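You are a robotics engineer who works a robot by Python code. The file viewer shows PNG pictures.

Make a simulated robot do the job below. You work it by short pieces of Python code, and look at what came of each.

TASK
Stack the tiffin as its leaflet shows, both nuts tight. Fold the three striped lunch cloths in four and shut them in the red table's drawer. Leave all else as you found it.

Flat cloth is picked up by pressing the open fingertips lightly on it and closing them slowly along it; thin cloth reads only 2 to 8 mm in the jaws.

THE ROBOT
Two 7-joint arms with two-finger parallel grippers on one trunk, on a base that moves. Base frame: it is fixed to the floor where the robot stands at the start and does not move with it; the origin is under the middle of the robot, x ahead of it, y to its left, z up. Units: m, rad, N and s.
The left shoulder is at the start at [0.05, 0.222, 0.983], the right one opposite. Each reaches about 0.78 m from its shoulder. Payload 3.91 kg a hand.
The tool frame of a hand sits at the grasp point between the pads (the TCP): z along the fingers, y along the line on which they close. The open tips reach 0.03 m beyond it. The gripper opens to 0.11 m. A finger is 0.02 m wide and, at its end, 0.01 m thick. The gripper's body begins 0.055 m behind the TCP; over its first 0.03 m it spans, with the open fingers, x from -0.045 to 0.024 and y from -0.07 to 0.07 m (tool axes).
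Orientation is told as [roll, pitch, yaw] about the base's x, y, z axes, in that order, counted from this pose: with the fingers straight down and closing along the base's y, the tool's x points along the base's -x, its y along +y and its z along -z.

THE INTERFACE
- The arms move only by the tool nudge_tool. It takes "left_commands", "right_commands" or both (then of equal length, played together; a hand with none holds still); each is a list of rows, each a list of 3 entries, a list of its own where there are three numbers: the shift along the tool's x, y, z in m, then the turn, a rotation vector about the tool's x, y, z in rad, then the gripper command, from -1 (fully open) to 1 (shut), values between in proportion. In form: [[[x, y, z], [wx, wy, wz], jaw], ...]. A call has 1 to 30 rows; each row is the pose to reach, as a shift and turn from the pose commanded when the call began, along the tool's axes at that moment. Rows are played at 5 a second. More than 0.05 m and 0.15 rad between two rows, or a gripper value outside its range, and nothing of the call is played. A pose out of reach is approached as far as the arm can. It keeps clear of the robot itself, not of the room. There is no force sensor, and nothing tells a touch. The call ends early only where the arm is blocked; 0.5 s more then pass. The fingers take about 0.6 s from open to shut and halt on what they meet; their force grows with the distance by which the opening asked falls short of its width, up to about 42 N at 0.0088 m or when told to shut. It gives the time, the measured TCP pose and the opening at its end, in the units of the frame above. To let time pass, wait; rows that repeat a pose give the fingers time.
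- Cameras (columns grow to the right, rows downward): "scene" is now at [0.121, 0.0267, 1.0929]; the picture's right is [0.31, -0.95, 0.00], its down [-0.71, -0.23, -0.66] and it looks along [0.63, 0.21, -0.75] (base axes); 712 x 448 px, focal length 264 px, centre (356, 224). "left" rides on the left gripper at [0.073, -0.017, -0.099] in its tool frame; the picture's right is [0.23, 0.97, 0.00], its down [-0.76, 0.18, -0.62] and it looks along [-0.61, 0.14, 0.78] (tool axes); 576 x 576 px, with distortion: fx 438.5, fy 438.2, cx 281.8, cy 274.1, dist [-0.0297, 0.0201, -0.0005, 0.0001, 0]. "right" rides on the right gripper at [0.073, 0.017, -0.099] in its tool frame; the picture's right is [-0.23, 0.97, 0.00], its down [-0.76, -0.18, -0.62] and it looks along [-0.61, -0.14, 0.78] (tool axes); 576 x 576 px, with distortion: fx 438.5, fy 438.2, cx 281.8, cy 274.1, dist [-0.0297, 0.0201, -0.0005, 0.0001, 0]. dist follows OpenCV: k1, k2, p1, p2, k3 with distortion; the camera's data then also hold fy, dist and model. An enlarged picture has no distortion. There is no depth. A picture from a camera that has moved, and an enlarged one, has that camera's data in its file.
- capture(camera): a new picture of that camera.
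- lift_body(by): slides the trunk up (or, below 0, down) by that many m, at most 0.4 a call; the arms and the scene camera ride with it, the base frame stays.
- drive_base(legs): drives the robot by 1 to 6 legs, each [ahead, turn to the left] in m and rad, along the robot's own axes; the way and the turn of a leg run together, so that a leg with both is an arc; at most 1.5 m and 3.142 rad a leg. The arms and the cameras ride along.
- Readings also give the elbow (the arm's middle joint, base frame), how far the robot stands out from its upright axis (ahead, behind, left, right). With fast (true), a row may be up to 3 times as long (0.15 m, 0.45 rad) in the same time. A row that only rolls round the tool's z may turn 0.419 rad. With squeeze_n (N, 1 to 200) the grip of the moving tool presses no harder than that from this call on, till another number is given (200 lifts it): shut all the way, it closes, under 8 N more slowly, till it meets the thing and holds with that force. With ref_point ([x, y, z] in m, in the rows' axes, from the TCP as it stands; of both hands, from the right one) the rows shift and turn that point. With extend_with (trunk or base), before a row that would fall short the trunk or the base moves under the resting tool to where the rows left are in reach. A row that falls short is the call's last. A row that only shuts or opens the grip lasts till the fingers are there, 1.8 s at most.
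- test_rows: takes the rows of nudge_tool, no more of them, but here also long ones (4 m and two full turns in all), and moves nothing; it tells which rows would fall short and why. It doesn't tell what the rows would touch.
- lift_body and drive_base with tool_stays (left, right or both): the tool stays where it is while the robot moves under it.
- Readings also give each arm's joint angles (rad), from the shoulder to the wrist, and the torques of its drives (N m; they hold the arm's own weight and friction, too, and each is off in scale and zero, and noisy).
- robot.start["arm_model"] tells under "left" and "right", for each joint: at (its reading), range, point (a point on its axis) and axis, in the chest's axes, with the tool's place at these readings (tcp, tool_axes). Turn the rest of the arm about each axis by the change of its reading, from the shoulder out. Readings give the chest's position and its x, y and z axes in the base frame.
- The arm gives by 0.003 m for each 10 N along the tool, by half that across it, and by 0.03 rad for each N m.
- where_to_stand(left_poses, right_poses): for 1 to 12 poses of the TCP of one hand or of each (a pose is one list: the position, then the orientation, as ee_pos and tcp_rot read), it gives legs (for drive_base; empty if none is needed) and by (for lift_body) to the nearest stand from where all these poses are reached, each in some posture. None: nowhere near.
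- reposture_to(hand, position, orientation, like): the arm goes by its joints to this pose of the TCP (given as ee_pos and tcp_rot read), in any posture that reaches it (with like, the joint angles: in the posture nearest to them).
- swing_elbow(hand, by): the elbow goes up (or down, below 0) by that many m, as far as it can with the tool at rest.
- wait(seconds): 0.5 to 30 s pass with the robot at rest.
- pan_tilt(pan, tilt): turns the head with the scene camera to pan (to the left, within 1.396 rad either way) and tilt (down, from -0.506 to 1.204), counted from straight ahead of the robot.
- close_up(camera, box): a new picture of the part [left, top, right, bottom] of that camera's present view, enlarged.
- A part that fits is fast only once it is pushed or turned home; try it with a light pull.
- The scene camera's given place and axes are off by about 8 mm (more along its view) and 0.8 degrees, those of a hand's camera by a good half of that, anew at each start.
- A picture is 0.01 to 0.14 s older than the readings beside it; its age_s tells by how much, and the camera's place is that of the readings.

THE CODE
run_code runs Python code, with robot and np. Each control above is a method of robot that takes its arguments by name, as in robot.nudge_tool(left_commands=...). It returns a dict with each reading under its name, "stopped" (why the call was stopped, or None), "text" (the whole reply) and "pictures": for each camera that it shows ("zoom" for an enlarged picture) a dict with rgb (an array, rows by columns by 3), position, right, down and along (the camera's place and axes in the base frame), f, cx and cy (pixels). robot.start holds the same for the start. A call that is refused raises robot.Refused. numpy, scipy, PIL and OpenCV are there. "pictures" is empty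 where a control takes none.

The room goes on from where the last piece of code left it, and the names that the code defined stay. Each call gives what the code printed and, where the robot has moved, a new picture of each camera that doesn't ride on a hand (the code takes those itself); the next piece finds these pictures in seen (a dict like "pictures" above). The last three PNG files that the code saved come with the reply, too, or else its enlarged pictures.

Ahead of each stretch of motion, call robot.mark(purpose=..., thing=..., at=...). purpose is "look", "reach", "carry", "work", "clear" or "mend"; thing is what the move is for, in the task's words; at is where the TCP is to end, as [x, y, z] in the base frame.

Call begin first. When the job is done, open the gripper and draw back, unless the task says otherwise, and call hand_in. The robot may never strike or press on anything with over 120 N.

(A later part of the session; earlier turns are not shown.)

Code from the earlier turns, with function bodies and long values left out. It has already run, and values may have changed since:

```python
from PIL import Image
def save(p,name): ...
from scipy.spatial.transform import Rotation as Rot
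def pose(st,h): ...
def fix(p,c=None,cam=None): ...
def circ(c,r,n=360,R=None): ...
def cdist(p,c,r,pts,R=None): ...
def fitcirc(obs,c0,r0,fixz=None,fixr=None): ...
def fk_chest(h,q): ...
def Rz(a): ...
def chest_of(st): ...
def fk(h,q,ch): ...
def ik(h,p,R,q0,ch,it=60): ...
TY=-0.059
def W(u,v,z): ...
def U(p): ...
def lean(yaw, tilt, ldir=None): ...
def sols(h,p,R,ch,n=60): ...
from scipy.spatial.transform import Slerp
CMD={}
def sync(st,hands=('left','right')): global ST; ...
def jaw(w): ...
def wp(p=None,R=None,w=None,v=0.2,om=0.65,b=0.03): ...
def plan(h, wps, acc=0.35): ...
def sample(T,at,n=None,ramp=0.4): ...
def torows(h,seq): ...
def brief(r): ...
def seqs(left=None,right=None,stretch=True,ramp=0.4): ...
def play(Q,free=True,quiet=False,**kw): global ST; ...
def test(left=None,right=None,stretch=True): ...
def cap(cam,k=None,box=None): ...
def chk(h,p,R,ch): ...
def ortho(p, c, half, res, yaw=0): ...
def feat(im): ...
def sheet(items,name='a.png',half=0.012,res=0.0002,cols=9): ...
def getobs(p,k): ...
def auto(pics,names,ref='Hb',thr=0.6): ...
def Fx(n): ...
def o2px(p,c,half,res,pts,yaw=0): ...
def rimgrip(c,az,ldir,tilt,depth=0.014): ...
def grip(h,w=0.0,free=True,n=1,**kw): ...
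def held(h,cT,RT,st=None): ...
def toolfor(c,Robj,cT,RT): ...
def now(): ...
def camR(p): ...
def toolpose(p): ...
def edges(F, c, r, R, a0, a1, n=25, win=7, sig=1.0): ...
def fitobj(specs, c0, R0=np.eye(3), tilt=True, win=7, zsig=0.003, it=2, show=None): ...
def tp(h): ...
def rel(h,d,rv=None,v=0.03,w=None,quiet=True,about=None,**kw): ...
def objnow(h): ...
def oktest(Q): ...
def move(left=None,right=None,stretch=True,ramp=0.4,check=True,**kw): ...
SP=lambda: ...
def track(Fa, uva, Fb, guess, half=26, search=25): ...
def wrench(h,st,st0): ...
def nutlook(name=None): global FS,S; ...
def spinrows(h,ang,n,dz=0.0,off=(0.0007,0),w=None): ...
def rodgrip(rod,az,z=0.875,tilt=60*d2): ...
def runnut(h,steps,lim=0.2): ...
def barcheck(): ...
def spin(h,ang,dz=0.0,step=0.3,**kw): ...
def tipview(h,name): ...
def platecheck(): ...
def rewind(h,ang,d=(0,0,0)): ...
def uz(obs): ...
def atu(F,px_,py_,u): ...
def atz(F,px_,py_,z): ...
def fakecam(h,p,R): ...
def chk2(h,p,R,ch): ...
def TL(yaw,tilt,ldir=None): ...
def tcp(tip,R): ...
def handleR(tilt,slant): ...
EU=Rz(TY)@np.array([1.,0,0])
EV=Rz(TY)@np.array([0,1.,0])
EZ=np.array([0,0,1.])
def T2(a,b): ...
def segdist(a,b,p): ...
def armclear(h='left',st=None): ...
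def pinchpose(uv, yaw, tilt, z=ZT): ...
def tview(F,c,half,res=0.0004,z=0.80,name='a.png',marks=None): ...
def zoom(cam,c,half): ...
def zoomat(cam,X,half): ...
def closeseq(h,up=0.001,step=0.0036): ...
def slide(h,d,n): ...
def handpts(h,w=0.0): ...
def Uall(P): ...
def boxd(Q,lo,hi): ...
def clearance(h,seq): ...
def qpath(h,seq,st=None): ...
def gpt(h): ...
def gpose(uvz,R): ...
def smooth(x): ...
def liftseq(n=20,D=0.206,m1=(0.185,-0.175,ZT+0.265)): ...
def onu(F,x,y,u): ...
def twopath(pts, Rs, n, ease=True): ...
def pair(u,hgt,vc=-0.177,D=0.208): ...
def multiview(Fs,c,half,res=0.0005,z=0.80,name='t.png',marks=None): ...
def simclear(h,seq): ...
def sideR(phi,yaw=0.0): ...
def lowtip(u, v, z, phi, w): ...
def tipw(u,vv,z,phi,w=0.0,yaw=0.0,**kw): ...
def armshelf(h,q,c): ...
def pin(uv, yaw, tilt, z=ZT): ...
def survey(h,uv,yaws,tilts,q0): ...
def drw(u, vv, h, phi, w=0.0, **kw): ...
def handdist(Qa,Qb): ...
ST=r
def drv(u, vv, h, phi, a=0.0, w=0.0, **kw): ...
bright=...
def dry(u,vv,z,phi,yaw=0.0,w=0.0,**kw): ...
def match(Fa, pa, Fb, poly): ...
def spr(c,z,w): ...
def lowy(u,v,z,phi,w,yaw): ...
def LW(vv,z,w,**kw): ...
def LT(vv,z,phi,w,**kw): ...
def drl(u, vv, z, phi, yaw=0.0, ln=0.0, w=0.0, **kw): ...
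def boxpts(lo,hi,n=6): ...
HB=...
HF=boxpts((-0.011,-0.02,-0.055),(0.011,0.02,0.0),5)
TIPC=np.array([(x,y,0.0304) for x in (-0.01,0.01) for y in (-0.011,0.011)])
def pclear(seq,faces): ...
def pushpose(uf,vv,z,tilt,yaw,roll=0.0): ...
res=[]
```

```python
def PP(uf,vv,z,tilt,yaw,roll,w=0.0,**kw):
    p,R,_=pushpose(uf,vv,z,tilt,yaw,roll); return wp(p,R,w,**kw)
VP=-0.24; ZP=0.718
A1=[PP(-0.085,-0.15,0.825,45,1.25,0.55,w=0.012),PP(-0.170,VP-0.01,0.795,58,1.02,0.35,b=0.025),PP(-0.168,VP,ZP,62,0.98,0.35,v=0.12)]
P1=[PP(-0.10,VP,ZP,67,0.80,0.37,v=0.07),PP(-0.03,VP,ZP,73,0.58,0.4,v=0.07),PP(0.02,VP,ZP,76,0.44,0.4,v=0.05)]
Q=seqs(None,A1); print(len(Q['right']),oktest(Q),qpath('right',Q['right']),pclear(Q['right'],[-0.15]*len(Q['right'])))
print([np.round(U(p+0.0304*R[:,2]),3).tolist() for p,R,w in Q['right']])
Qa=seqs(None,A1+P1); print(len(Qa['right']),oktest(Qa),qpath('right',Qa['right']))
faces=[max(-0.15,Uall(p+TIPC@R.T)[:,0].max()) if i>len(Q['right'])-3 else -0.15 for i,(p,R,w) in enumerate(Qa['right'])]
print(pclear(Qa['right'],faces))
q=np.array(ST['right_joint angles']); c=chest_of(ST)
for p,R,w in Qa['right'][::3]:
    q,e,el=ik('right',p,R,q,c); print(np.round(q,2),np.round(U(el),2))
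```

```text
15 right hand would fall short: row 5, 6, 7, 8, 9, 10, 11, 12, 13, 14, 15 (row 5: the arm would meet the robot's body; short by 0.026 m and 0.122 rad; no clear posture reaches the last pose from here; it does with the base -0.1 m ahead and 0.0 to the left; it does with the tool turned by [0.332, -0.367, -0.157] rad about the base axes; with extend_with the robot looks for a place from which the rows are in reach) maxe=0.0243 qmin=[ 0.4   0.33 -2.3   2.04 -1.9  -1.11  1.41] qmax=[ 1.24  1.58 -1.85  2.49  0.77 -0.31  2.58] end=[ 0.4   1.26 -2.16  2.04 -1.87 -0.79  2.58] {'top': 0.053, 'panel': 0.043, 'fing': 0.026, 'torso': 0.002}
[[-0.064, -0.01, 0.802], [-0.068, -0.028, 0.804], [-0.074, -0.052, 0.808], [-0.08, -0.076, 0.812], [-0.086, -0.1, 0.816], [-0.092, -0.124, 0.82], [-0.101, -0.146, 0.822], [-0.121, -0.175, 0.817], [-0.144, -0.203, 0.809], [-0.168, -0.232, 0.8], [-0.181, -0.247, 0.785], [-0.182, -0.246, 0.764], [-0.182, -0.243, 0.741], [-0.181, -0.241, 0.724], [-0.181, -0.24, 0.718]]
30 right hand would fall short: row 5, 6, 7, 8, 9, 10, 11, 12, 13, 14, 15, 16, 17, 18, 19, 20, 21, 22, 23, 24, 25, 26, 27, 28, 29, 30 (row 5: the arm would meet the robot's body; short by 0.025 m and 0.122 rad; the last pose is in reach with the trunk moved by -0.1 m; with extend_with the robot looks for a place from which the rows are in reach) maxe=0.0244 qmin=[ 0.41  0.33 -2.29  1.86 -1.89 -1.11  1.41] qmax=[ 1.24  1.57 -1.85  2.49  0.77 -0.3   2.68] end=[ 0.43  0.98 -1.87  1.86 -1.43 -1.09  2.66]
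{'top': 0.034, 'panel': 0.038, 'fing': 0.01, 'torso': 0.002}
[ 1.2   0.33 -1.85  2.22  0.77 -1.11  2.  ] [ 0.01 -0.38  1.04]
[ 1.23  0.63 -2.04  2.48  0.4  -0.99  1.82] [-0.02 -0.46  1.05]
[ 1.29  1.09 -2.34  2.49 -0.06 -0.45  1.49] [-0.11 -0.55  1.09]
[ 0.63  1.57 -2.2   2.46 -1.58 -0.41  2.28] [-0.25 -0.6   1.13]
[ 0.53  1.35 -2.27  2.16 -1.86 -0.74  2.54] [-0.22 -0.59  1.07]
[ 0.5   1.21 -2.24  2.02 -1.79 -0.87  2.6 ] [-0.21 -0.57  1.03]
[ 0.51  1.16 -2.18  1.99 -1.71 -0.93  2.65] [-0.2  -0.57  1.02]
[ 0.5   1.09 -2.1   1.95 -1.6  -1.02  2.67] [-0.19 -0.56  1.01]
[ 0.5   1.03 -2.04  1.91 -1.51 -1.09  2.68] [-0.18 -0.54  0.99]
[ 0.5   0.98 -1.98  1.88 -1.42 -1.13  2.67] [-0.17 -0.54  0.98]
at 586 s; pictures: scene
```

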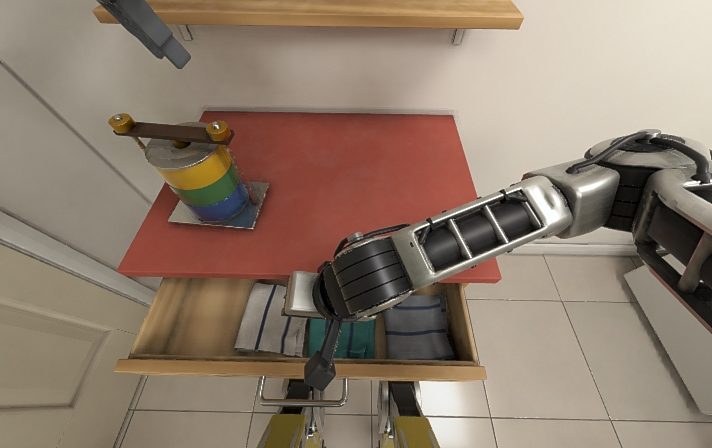

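```python
VP=-0.135; ZP=0.722
def pushplan(dB):
    A=[PP(-0.185+dB,VP+0.03,0.775,30,0.45,0.0,b=0.03),PP(-0.168+dB,VP,ZP+0.005,38,0.30,0.0,v=0.12)]
    P=[PP(-0.10+dB,VP,ZP,47,0.2,0,v=0.07),PP(-0.03+dB,VP,ZP,58,0.1,0,v=0.07),PP(0.03+dB,VP,ZP,63,0.05,0,v=0.05)]
    return A,P
for dB in (0.14,0.17,0.20):
    A,P=pushplan(dB); Qa=seqs(None,A+P); print(dB,len(Qa['right']),oktest(Qa),qpath('right',Qa['right']))
    sh=[(p-EU*dB,R,w) for p,R,w in Qa['right']]
    faces=[max(-0.15,Uall(p+TIPC@R.T)[:,0].max()) for p,R,w in sh]
    print(pclear(sh,faces), 'min u of hand',min(Uall(p+HB@R.T)[:,0].min() for p,R,w in sh).round(3))
```

```text
0.14 26 right hand would fall short: row 6, 7, 8, 9 (row 6: the arm would meet the robot's body; short by 0.017 m and 0.122 rad; another posture of the arm reaches the last pose; with extend_with the robot looks for a place from which the rows are in reach) maxe=0.0002 qmin=[ 1.12  0.27 -2.36  1.68 -0.17 -1.54  1.94] qmax=[ 1.26  0.35 -1.85  2.38  0.78 -1.14  2.24] end=[ 1.13  0.27 -2.26  1.68 -0.17 -1.42  2.24]
{'top': 0.027, 'panel': 0.047, 'fing': 0.017, 'torso': 0.0} min u of hand -0.376
0.17 26 every row is in reach maxe=0.0002 qmin=[ 1.12  0.28 -2.3   1.6  -0.17 -1.44  1.87] qmax=[ 1.3   0.4  -1.85  2.33  0.78 -1.13  2.19] end=[ 1.12  0.28 -2.2   1.6  -0.17 -1.32  2.19]
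{'top': 0.027, 'panel': 0.047, 'fing': 0.017, 'torso': 0.0} min u of hand -0.377
0.2 26 every row is in reach maxe=0.0002 qmin=[ 1.11  0.28 -2.24  1.5  -0.17 -1.35  1.8 ] qmax=[ 1.33  0.44 -1.85  2.28  0.79 -1.13  2.15] end=[ 1.11  0.28 -2.14  1.5  -0.17 -1.22  2.15]
{'top': 0.027, 'panel': 0.047, 'fing': 0.017, 'torso': 0.0} min u of hand -0.388
at 586 s; pictures: scene
```

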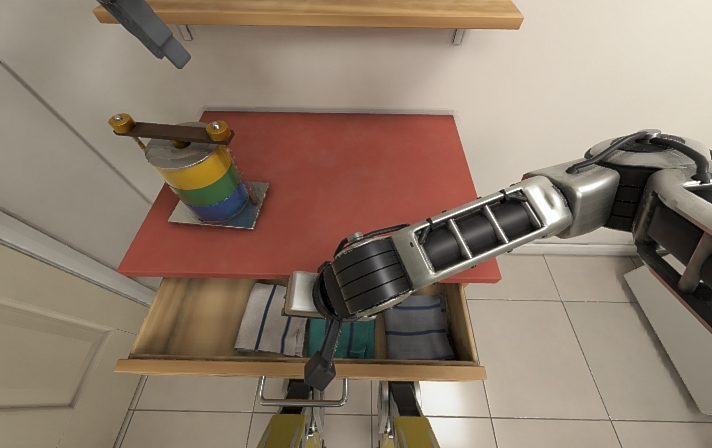

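```python
print([k for k in ST.keys()])
print({k:ST[k] for k in ST if 'chest' in k or 'stand' in k or 'base' in k})
p,R=pose(ST,'right'); print('right lowest',Uall(p+handpts('right',0.022)@R.T)[:,2].min())
p,R=pose(ST,'left'); print('left lowest',Uall(p+handpts('left',0.028)@R.T)[:,2].min(), TY)
Zg=zoomat('scene',W(-0.06,-0.13,0.69),55); Image.fromarray(bright(Zg['rgb'],1.4)).save('zs.png')
Zr=zoom('right',(200,150),150); save(Zr,'zr.png')
```

```text
['stopped', 'text', 'clock', 'left_ee_pos', 'left_tcp_rot', 'left_grip_width', 'left_joint angles', 'left_joint torques', 'left_elbow', 'right_ee_pos', 'right_tcp_rot', 'right_grip_width', 'right_joint angles', 'right_joint torques', 'right_elbow', "right joints allow a turn about the tool's z of", 'trunk travel left (down, up)', 'robot x, y, heading', 'stands out', 'chest position', 'chest axes', 'head pan, tilt', 'pictures']
{'stands out': [0.481, 0.293, 0.527, 0.357], 'chest position': [0.133, 0.1146, 1.1443], 'chest axes': [[0.9984, -0.0563, 0.0], [0.0563, 0.9984, 0.0], [0.0, 0.0, 1.0]]}
right lowest 0.7906510040605472
left lowest 1.0805453535191634 -0.059
at 586 s; pictures: zs.png, zr.png
```

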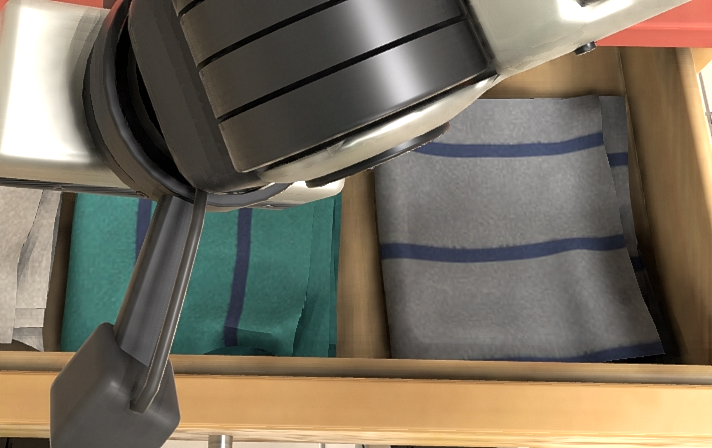

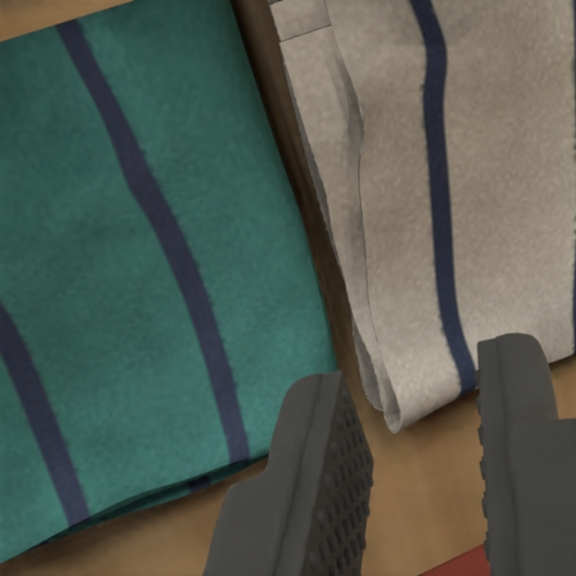

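```python
robot.mark(purpose="reach",thing="red table's drawer front",at=[float(x) for x in pushpose(-0.15,VP,ZP,40,0.28,0)[0]])
r=robot.drive_base(legs=[[-0.20,0.0]]); sync(r)
print(r['text'][:300]); print(brief(r)); print(r['robot x, y, heading'],U(np.r_[r['robot x, y, heading'][:2],0]))
S1=fix(cap('scene')); tview(S1,(0.05,0.0),(0.28,0.40),res=0.0009,z=0.798,name='t.png',marks=[(0,0.338),(0,-0.338),(0.467,0.338),(0.467,-0.338)])
Fr1=fix(cap('right')); save(Fr1,'zr.png')
```

```text
clock: 587.4
left_ee_pos: [0.3938, 0.3139, 1.1125]
left_tcp_rot: [0.007, -0.345, -0.666]
left_grip_width: 0.0279
left_joint angles: [1.806, 0.99, -1.358, 1.897, 1.714, -1.592, 0.337]
left_joint torques: [9.1, -0.23, 5.83, -1.38, -0.05, 0.38, 0.05]
left_elbow: [0.1866, 0.5741, 1.1903]
right_ee_pos: [
t=587.4 stopped=None
 left p=[0.3938 0.3139 1.1125] rpy=[ 0.007 -0.345 -0.666] w=0.0279 q=[ 1.81  0.99 -1.36  1.9   1.71 -1.59  0.34] elbow=[0.19 0.57 1.19]
 right p=[0.1787 0.1703 0.8277] rpy=[ 0.433 -0.084 -0.057] w=0.0217 q=[ 1.2   0.3  -1.84  2.2   0.8  -1.13  2.02] elbow=[ 0.24 -0.19  1.03]
[-0.0598, 0.1265, -0.049] [-0.4977 -0.076   0.    ]
at 587 s; pictures: scene, t.png, zr.png
```

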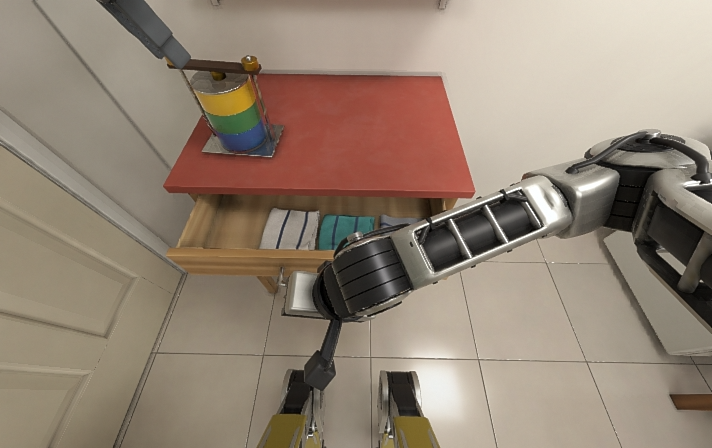

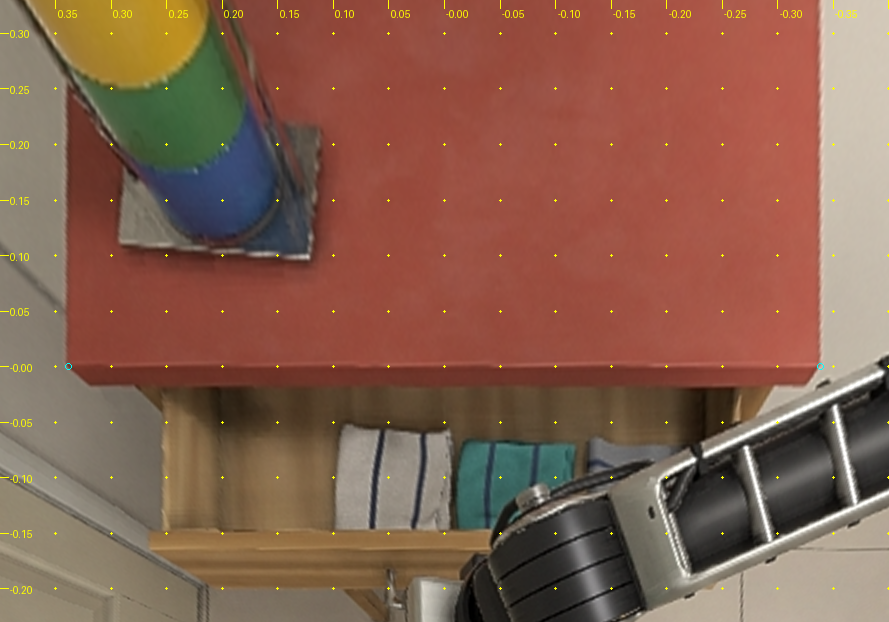

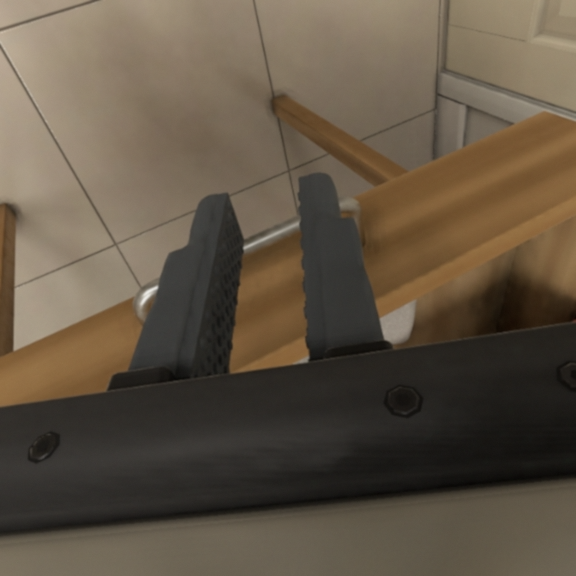

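```python
A=[PP(-0.205,VP+0.015,0.752,32,0.45,0.0,b=0.03,v=0.16),PP(-0.158,VP,ZP+0.001,39,0.30,0.0,v=0.10,b=0.01)]
P=[PP(-0.10,VP,ZP,47,0.2,0,v=0.07),PP(-0.03,VP,ZP,58,0.1,0,v=0.08),PP(0.015,VP,ZP,62,0.06,0,v=0.06),PP(0.026,VP,ZP,62,0.06,0,v=0.025)]
Qa=seqs(None,A+P); print(len(Qa['right']),oktest(Qa),qpath('right',Qa['right']))
faces=[max(-0.15,Uall(p+TIPC@R.T)[:,0].max()) for p,R,w in Qa['right']]
print(pclear(Qa['right'],faces))
print(min(boxd(Uall(p+np.vstack([HB,HF,TIPC])@R.T),(f-0.042,-0.078,0.715),(f,0.078,0.728)).min() for (p,R,w),f in zip(Qa['right'],faces)))
print(np.round(faces,3)); print([round(w,4) for p,R,w in Qa['right']][:8])
```

```text
25 every row is in reach maxe=0.0002 qmin=[ 1.11  0.29 -2.26  1.54 -0.17 -1.35  1.86] qmax=[ 1.26  0.44 -1.85  2.3   0.78 -1.13  2.14] end=[ 1.12  0.29 -2.14  1.54 -0.16 -1.22  2.14]
{'top': 0.027, 'panel': 0.044, 'fing': 0.016, 'torso': 0.0}
0.03895041073928737
[-0.15  -0.15  -0.15  -0.15  -0.15  -0.15  -0.15  -0.15  -0.15  -0.149 -0.135 -0.121 -0.107 -0.092 -0.076 -0.06  -0.045 -0.03  -0.017 -0.005  0.005  0.014
  0.021  0.025  0.026]
[0.021, 0.0181, 0.014, 0.01, 0.006, 0.0019, 0.0, 0.0]
at 587 s; pictures: scene
```

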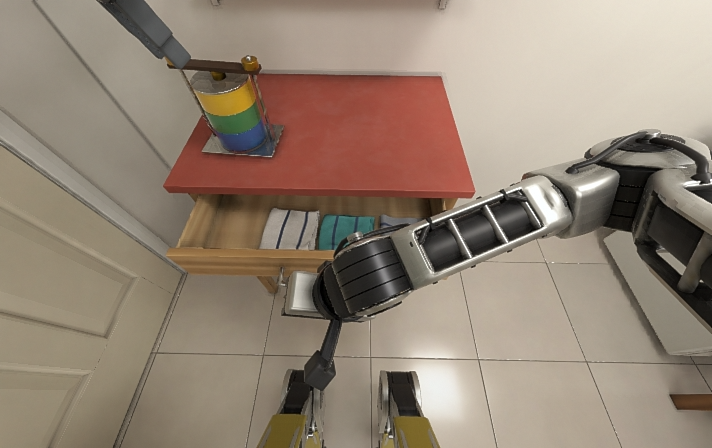

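```python
r=move(right=A); ST0=r
p,R=pose(r,'right'); print('foremost u',Uall(p+TIPC@R.T)[:,0].max())
Zg=zoomat('scene',W(-0.06,-0.06,0.70),62); Image.fromarray(bright(Zg['rgb'],1.3)).save('zs.png')
Fr1=fix(cap('right')); save(Fr1,'zr.png')
```

```text
right rows 11 err mm [ 1.  -1.   0.7] mrad [ 0. -3.  0.]
t=589.9 stopped=None
 left p=[0.3934 0.3138 1.1124] rpy=[ 0.007 -0.345 -0.666] w=0.0279 q=[ 1.81  0.99 -1.36  1.9   1.71 -1.59  0.34] elbow=[0.18 0.58 1.19]
 right p=[0.2476 0.0426 0.7473] rpy=[-0.001 -0.684  0.242] w=0.0003 q=[ 1.13  0.48 -2.2   2.14  0.02 -1.34  1.9 ] elbow=[ 0.21 -0.24  1.01]
foremost u -0.15686178206862664
at 590 s; pictures: scene, zs.png, zr.png
```

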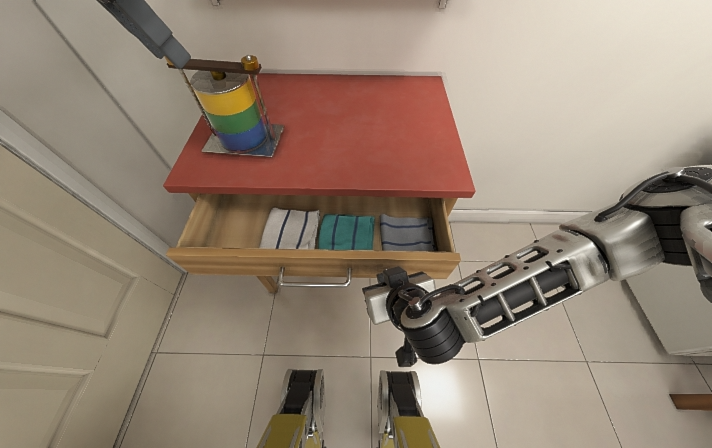

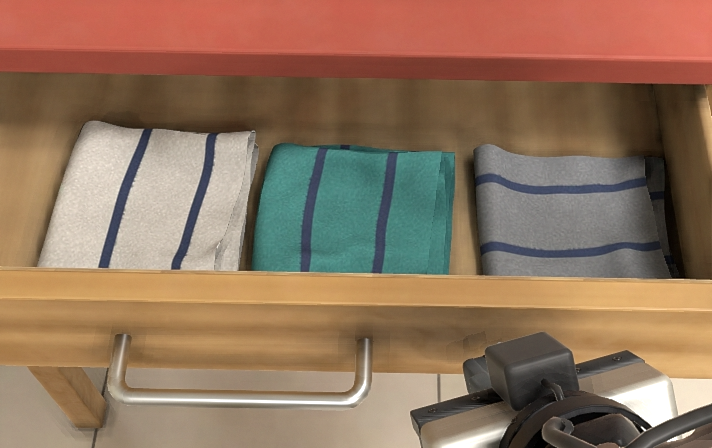

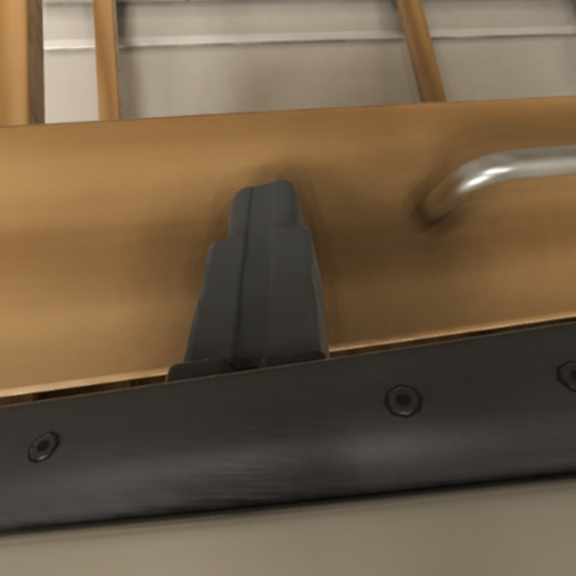

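```python
robot.mark(purpose="work",thing="red table's drawer (shut it)",at=[float(x) for x in pushpose(0.031,VP,ZP,62,0.06,0)[0]])
r=move(right=P,free=False); ST1=r
p,R=pose(r,'right'); print('foremost u',Uall(p+TIPC@R.T)[:,0].max())
Zg=zoomat('scene',W(0.0,-0.0,0.73),95); Image.fromarray(bright(Zg['rgb'],1.3)).save('zs.png')
Fr1=fix(cap('right')); save(Fr1,'zr.png')
```

```text
right rows 17 err mm [-0.9  2.1 -1.5] mrad [-0.  3.  1.]
t=593.6 stopped=None
 left p=[0.3927 0.3155 1.1124] rpy=[ 0.007 -0.345 -0.666] w=0.0279 q=[ 1.81  0.99 -1.36  1.9   1.71 -1.59  0.34] elbow=[0.19 0.57 1.19]
 right p=[0.4264 0.0391 0.7348] rpy=[-0.001 -1.079  0.003] w=0.0003 q=[ 1.08  0.32 -2.08  1.54 -0.19 -1.22  2.09] elbow=[ 0.22 -0.19  1.  ]
foremost u 0.0249542624231378
at 594 s; pictures: scene, zs.png, zr.png
```

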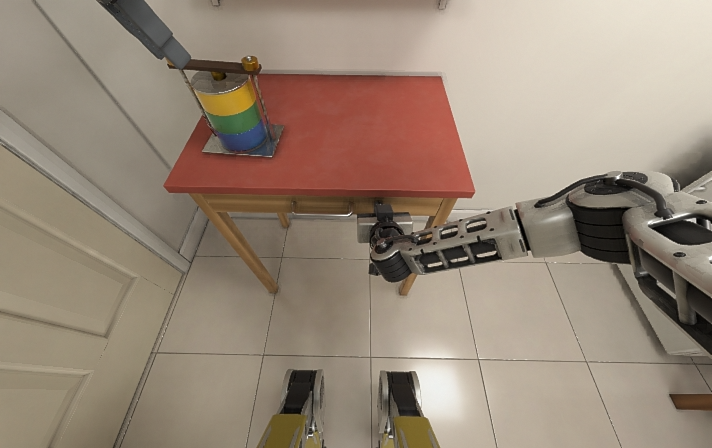

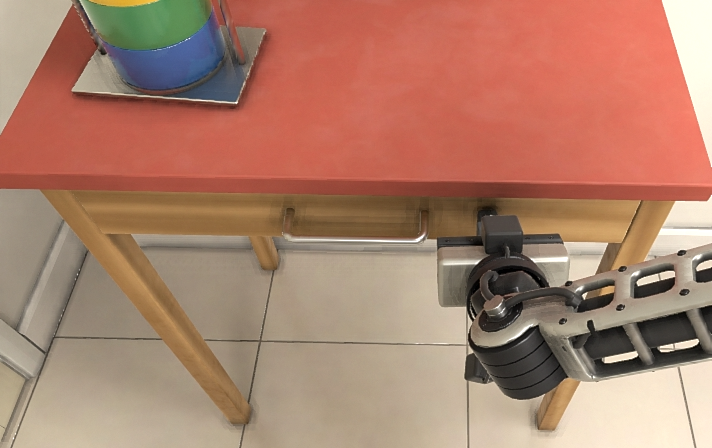

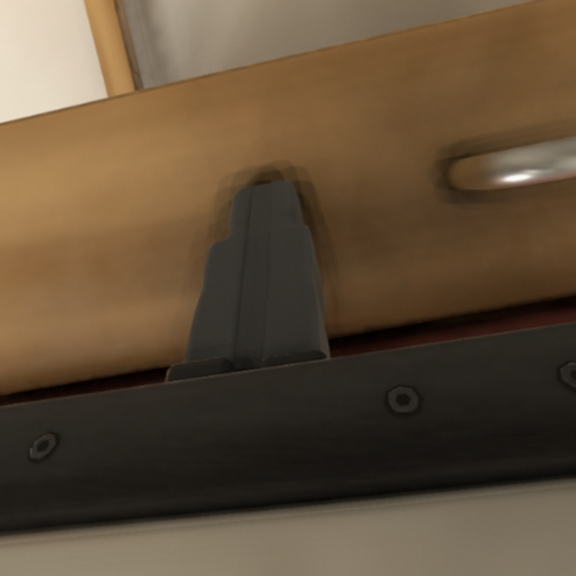

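```python
r=move(right=[PP(0.033,VP,ZP,62,0.06,0,v=0.015)],free=False)
p,R=pose(r,'right'); print('foremost u',Uall(p+TIPC@R.T)[:,0].max()); print(np.round(wrench('right',r,ST1),1))
Zg=zoomat('scene',W(0.03,-0.27,0.73),30); Image.fromarray(bright(Zg['rgb'],1.3)).save('zs.png')
```

```text
right rows 5 err mm [-3.1  1.7 -2.3] mrad [-1.  3. -1.]
t=594.9 stopped=None
 left p=[0.3928 0.3154 1.1124] rpy=[ 0.007 -0.345 -0.666] w=0.0279 q=[ 1.81  0.99 -1.36  1.9   1.71 -1.59  0.34] elbow=[0.19 0.57 1.19]
 right p=[0.4312 0.0383 0.734 ] rpy=[-0.002 -1.079  0.002] w=0.0003 q=[ 1.08  0.31 -2.07  1.52 -0.18 -1.2   2.08] elbow=[ 0.22 -0.19  1.  ]
foremost u 0.02977614396389827
[-2.  -2.6  1.5  0.2 -0.   0.4]
at 595 s; pictures: scene, zs.png
```

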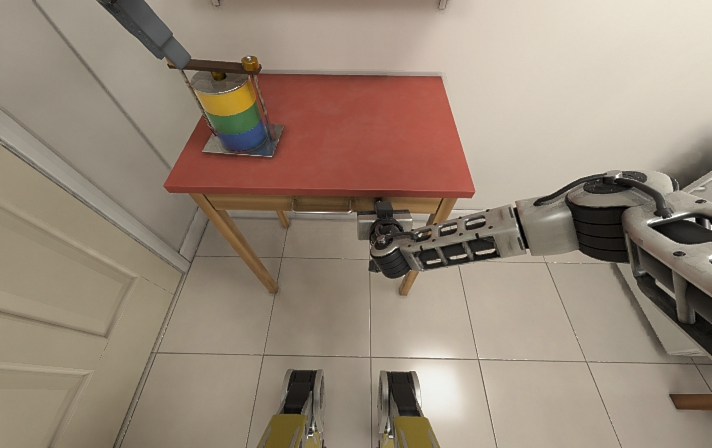

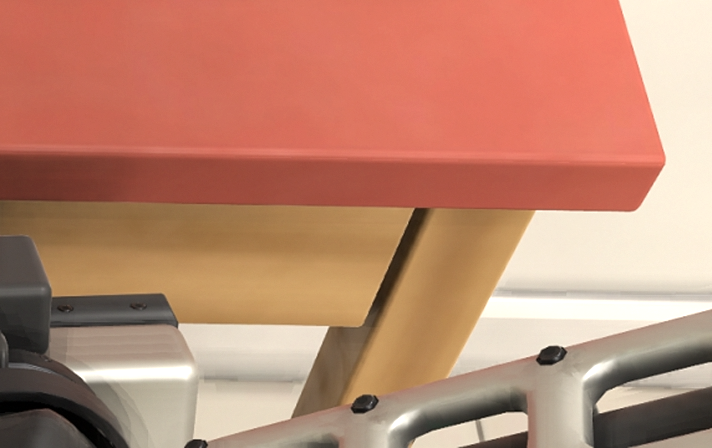

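```python
ST2=r
r=move(right=[PP(0.036,VP,ZP,62,0.06,0,v=0.015)],free=False)
p,R=pose(r,'right'); print('foremost u',Uall(p+TIPC@R.T)[:,0].max()); print(np.round(wrench('right',r,ST1),1))
```

```text
right rows 2 err mm [-5.8  1.8 -2.2] mrad [-0.  3.  0.]
t=595.3 stopped=None
 left p=[0.3925 0.3154 1.1125] rpy=[ 0.007 -0.345 -0.666] w=0.0279 q=[ 1.81  0.99 -1.36  1.9   1.71 -1.59  0.34] elbow=[0.19 0.57 1.19]
 right p=[0.4315 0.0382 0.7341] rpy=[-0.001 -1.079  0.002] w=0.0003 q=[ 1.08  0.31 -2.07  1.51 -0.18 -1.2   2.08] elbow=[ 0.22 -0.19  1.  ]
foremost u 0.030089384722469546
[-3.6  0.5  0.2 -0.1 -0.2 -0.1]
at 595 s; pictures: scene
```

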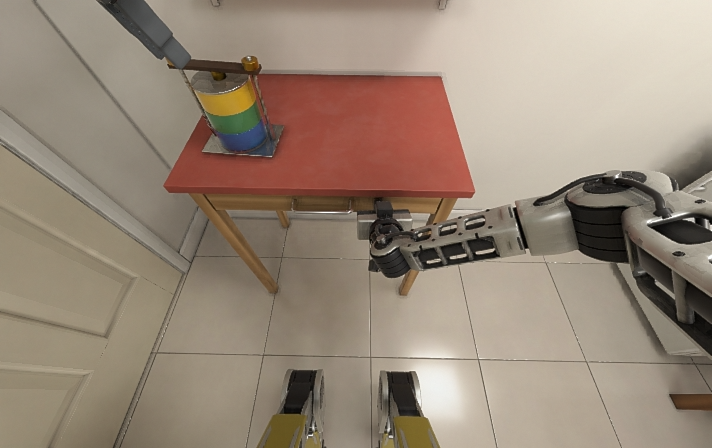

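```python
sync(r)
kR=PP(-0.15,-0.23,0.84,38,0.15,0,w=0.11,v=0.18)
Rw=[PP(-0.04,VP-0.005,ZP+0.006,60,0.06,0,w=0.012,v=0.12,b=0.03),kR]
pL,RL=CMD['left']
Lw=[wp(pL-EU*0.04+EV*0.03-EZ*0.02,RL,0.11,v=0.1)]
Q=seqs(Lw,Rw); print(len(Q['right']),oktest(Q),qpath('right',Q['right']),qpath('left',Q['left']))
print(pclear(Q['right'],[0.03]*len(Q['right'])))
robot.mark(purpose="clear",thing="red table's drawer",at=[float(x) for x in kR['p']])
r=play(Q)
Zg=zoomat('scene',W(0.03,0.0,0.74),95); Image.fromarray(bright(Zg['rgb'],1.3)).save('zs.png')
Zt=zoomat('scene',W(0.155,0.197,0.91),62); save(Zt,'zt.png')
Fr1=fix(cap('right')); save(Fr1,'zr.png')
```

```text
11 right hand would fall short: row 11 (row 11: joint 4 at its end (1 is at the shoulder); short by 0.009 m and 0.017 rad; the last pose is in reach with the trunk moved by 0.05 m; with extend_with the robot looks for a place from which the rows are in reach) maxe=0.0135 qmin=[ 1.06  0.31 -2.12  1.53 -0.21 -1.43  1.74] qmax=[ 1.38  0.89 -2.07  2.49  0.29 -1.21  2.09] end=[ 1.37  0.89 -2.07  2.49  0.29 -1.37  1.74] maxe=0.0001 qmin=[ 1.78  1.   -1.36  1.91  1.71 -1.59  0.32] qmax=[ 1.8   1.18 -1.35  2.08  1.73 -1.57  0.33] end=[ 1.78  1.18 -1.35  2.08  1.73 -1.57  0.32]
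{'top': 0.029, 'panel': 0.068, 'fing': 0.031, 'torso': 0.0}
left rows 11 err mm [ 1.2 -1.   1.2] mrad [-1.  1.  0.]
right rows 11 err mm [ 9.9  4.1 -5.6] mrad [  0. -13.  -3.]
t=598.1 stopped=None
 left p=[0.3555 0.3467 1.0937] rpy=[ 0.005 -0.345 -0.665] w=0.1086 q=[ 1.78  1.17 -1.34  2.07  1.73 -1.57  0.32] elbow=[0.14 0.6  1.17]
 right p=[ 0.26   -0.0448  0.8584] rpy=[-0.001 -0.676  0.089] w=0.1100 q=[ 1.42  0.88 -2.13  2.51  0.25 -1.37  1.79] elbow=[ 0.16 -0.33  1.1 ]
at 598 s; pictures: scene, zs.png, zt.png, zr.png
```

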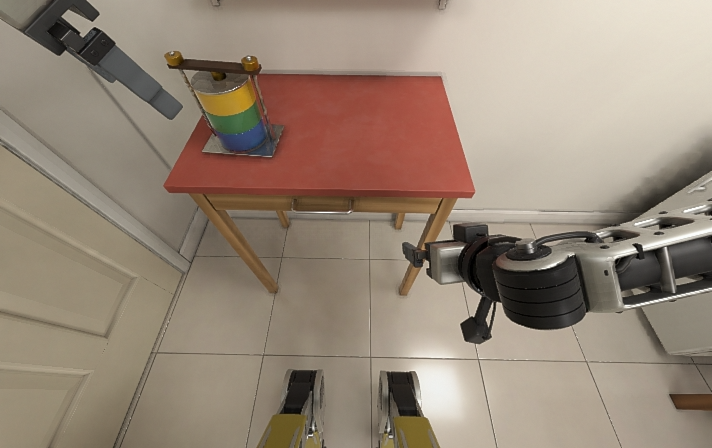

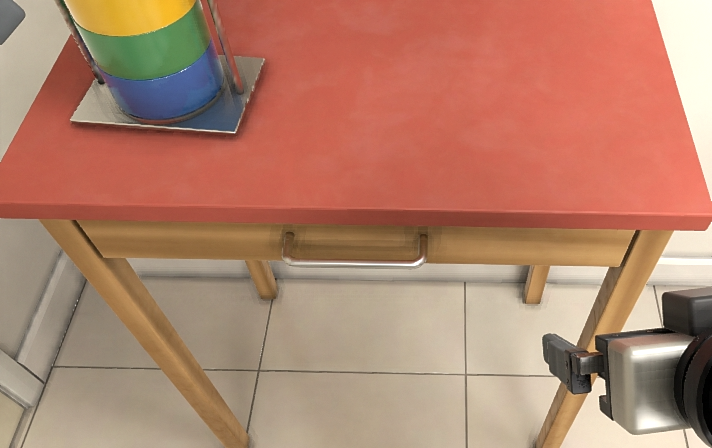

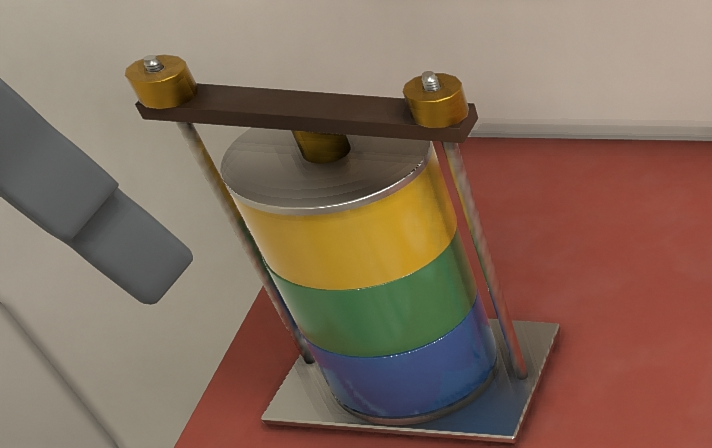

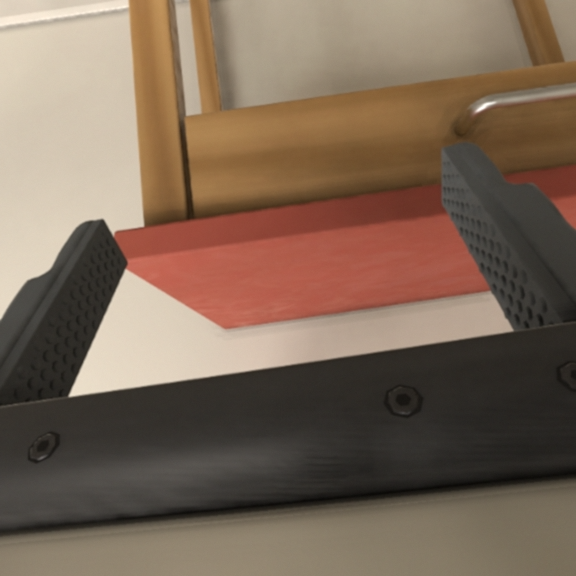

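```python
print('handle',np.round(atz(Zg,355,264,0.7215),4),'panel lower edge',np.round(atz(Zg,500,264,0.6745),4),np.round(atz(Zg,200,259,0.6745),4),'table edge',np.round(atz(Zg,355,209,0.798),4))
Za=zoomat('scene',W(0.163,0.271,0.985),14); Zb=zoomat('scene',W(0.148,0.123,0.985),14)
Image.fromarray(bright(np.vstack([Za['rgb'],Zb['rgb']]),1.4)).save('zt.png')
Fl=fix(cap('left')); save(Fl,'zl.png')
```

```text
handle [-0.0069 -0.0002  0.7215] panel lower edge [ 0.0301 -0.1535  0.6745] [0.0295 0.1802 0.6745] table edge [ 0.0007 -0.0072  0.798 ]
at 598 s; pictures: zt.png, zl.png
```

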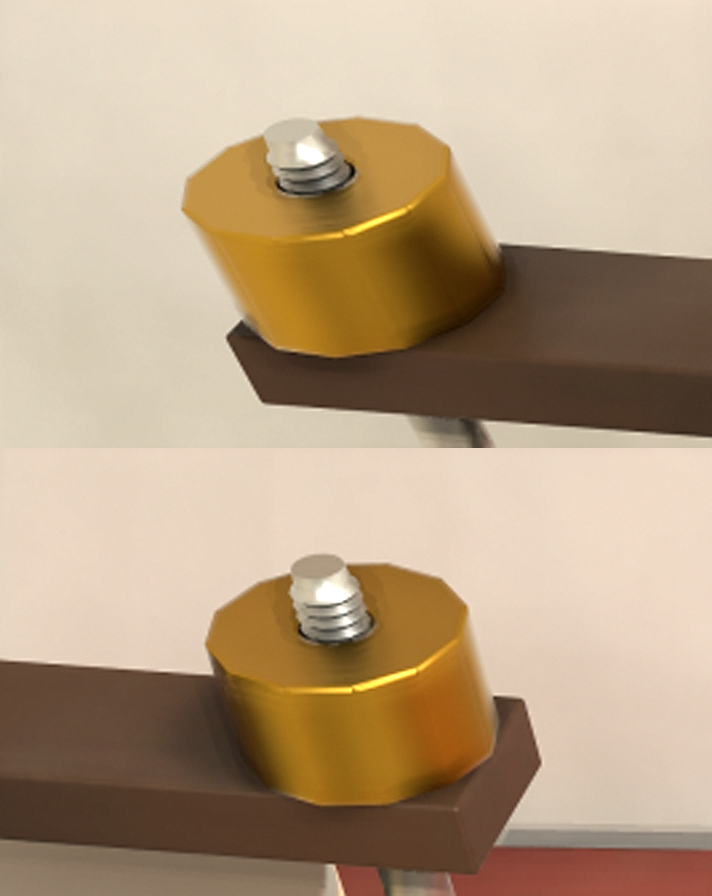

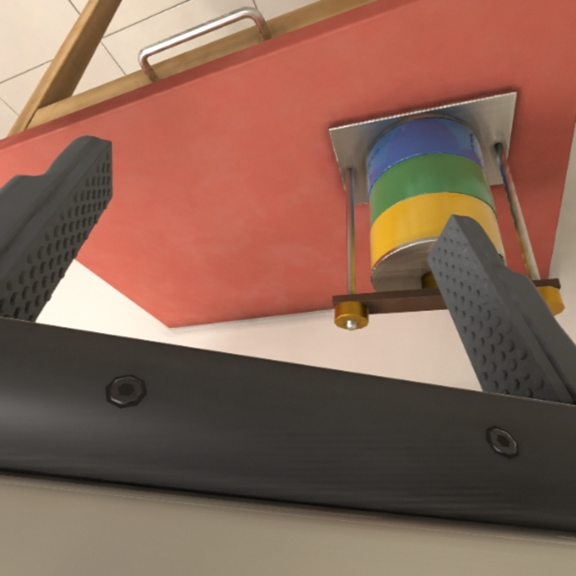

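Request:
hand_in()

```text
Handed in.
```

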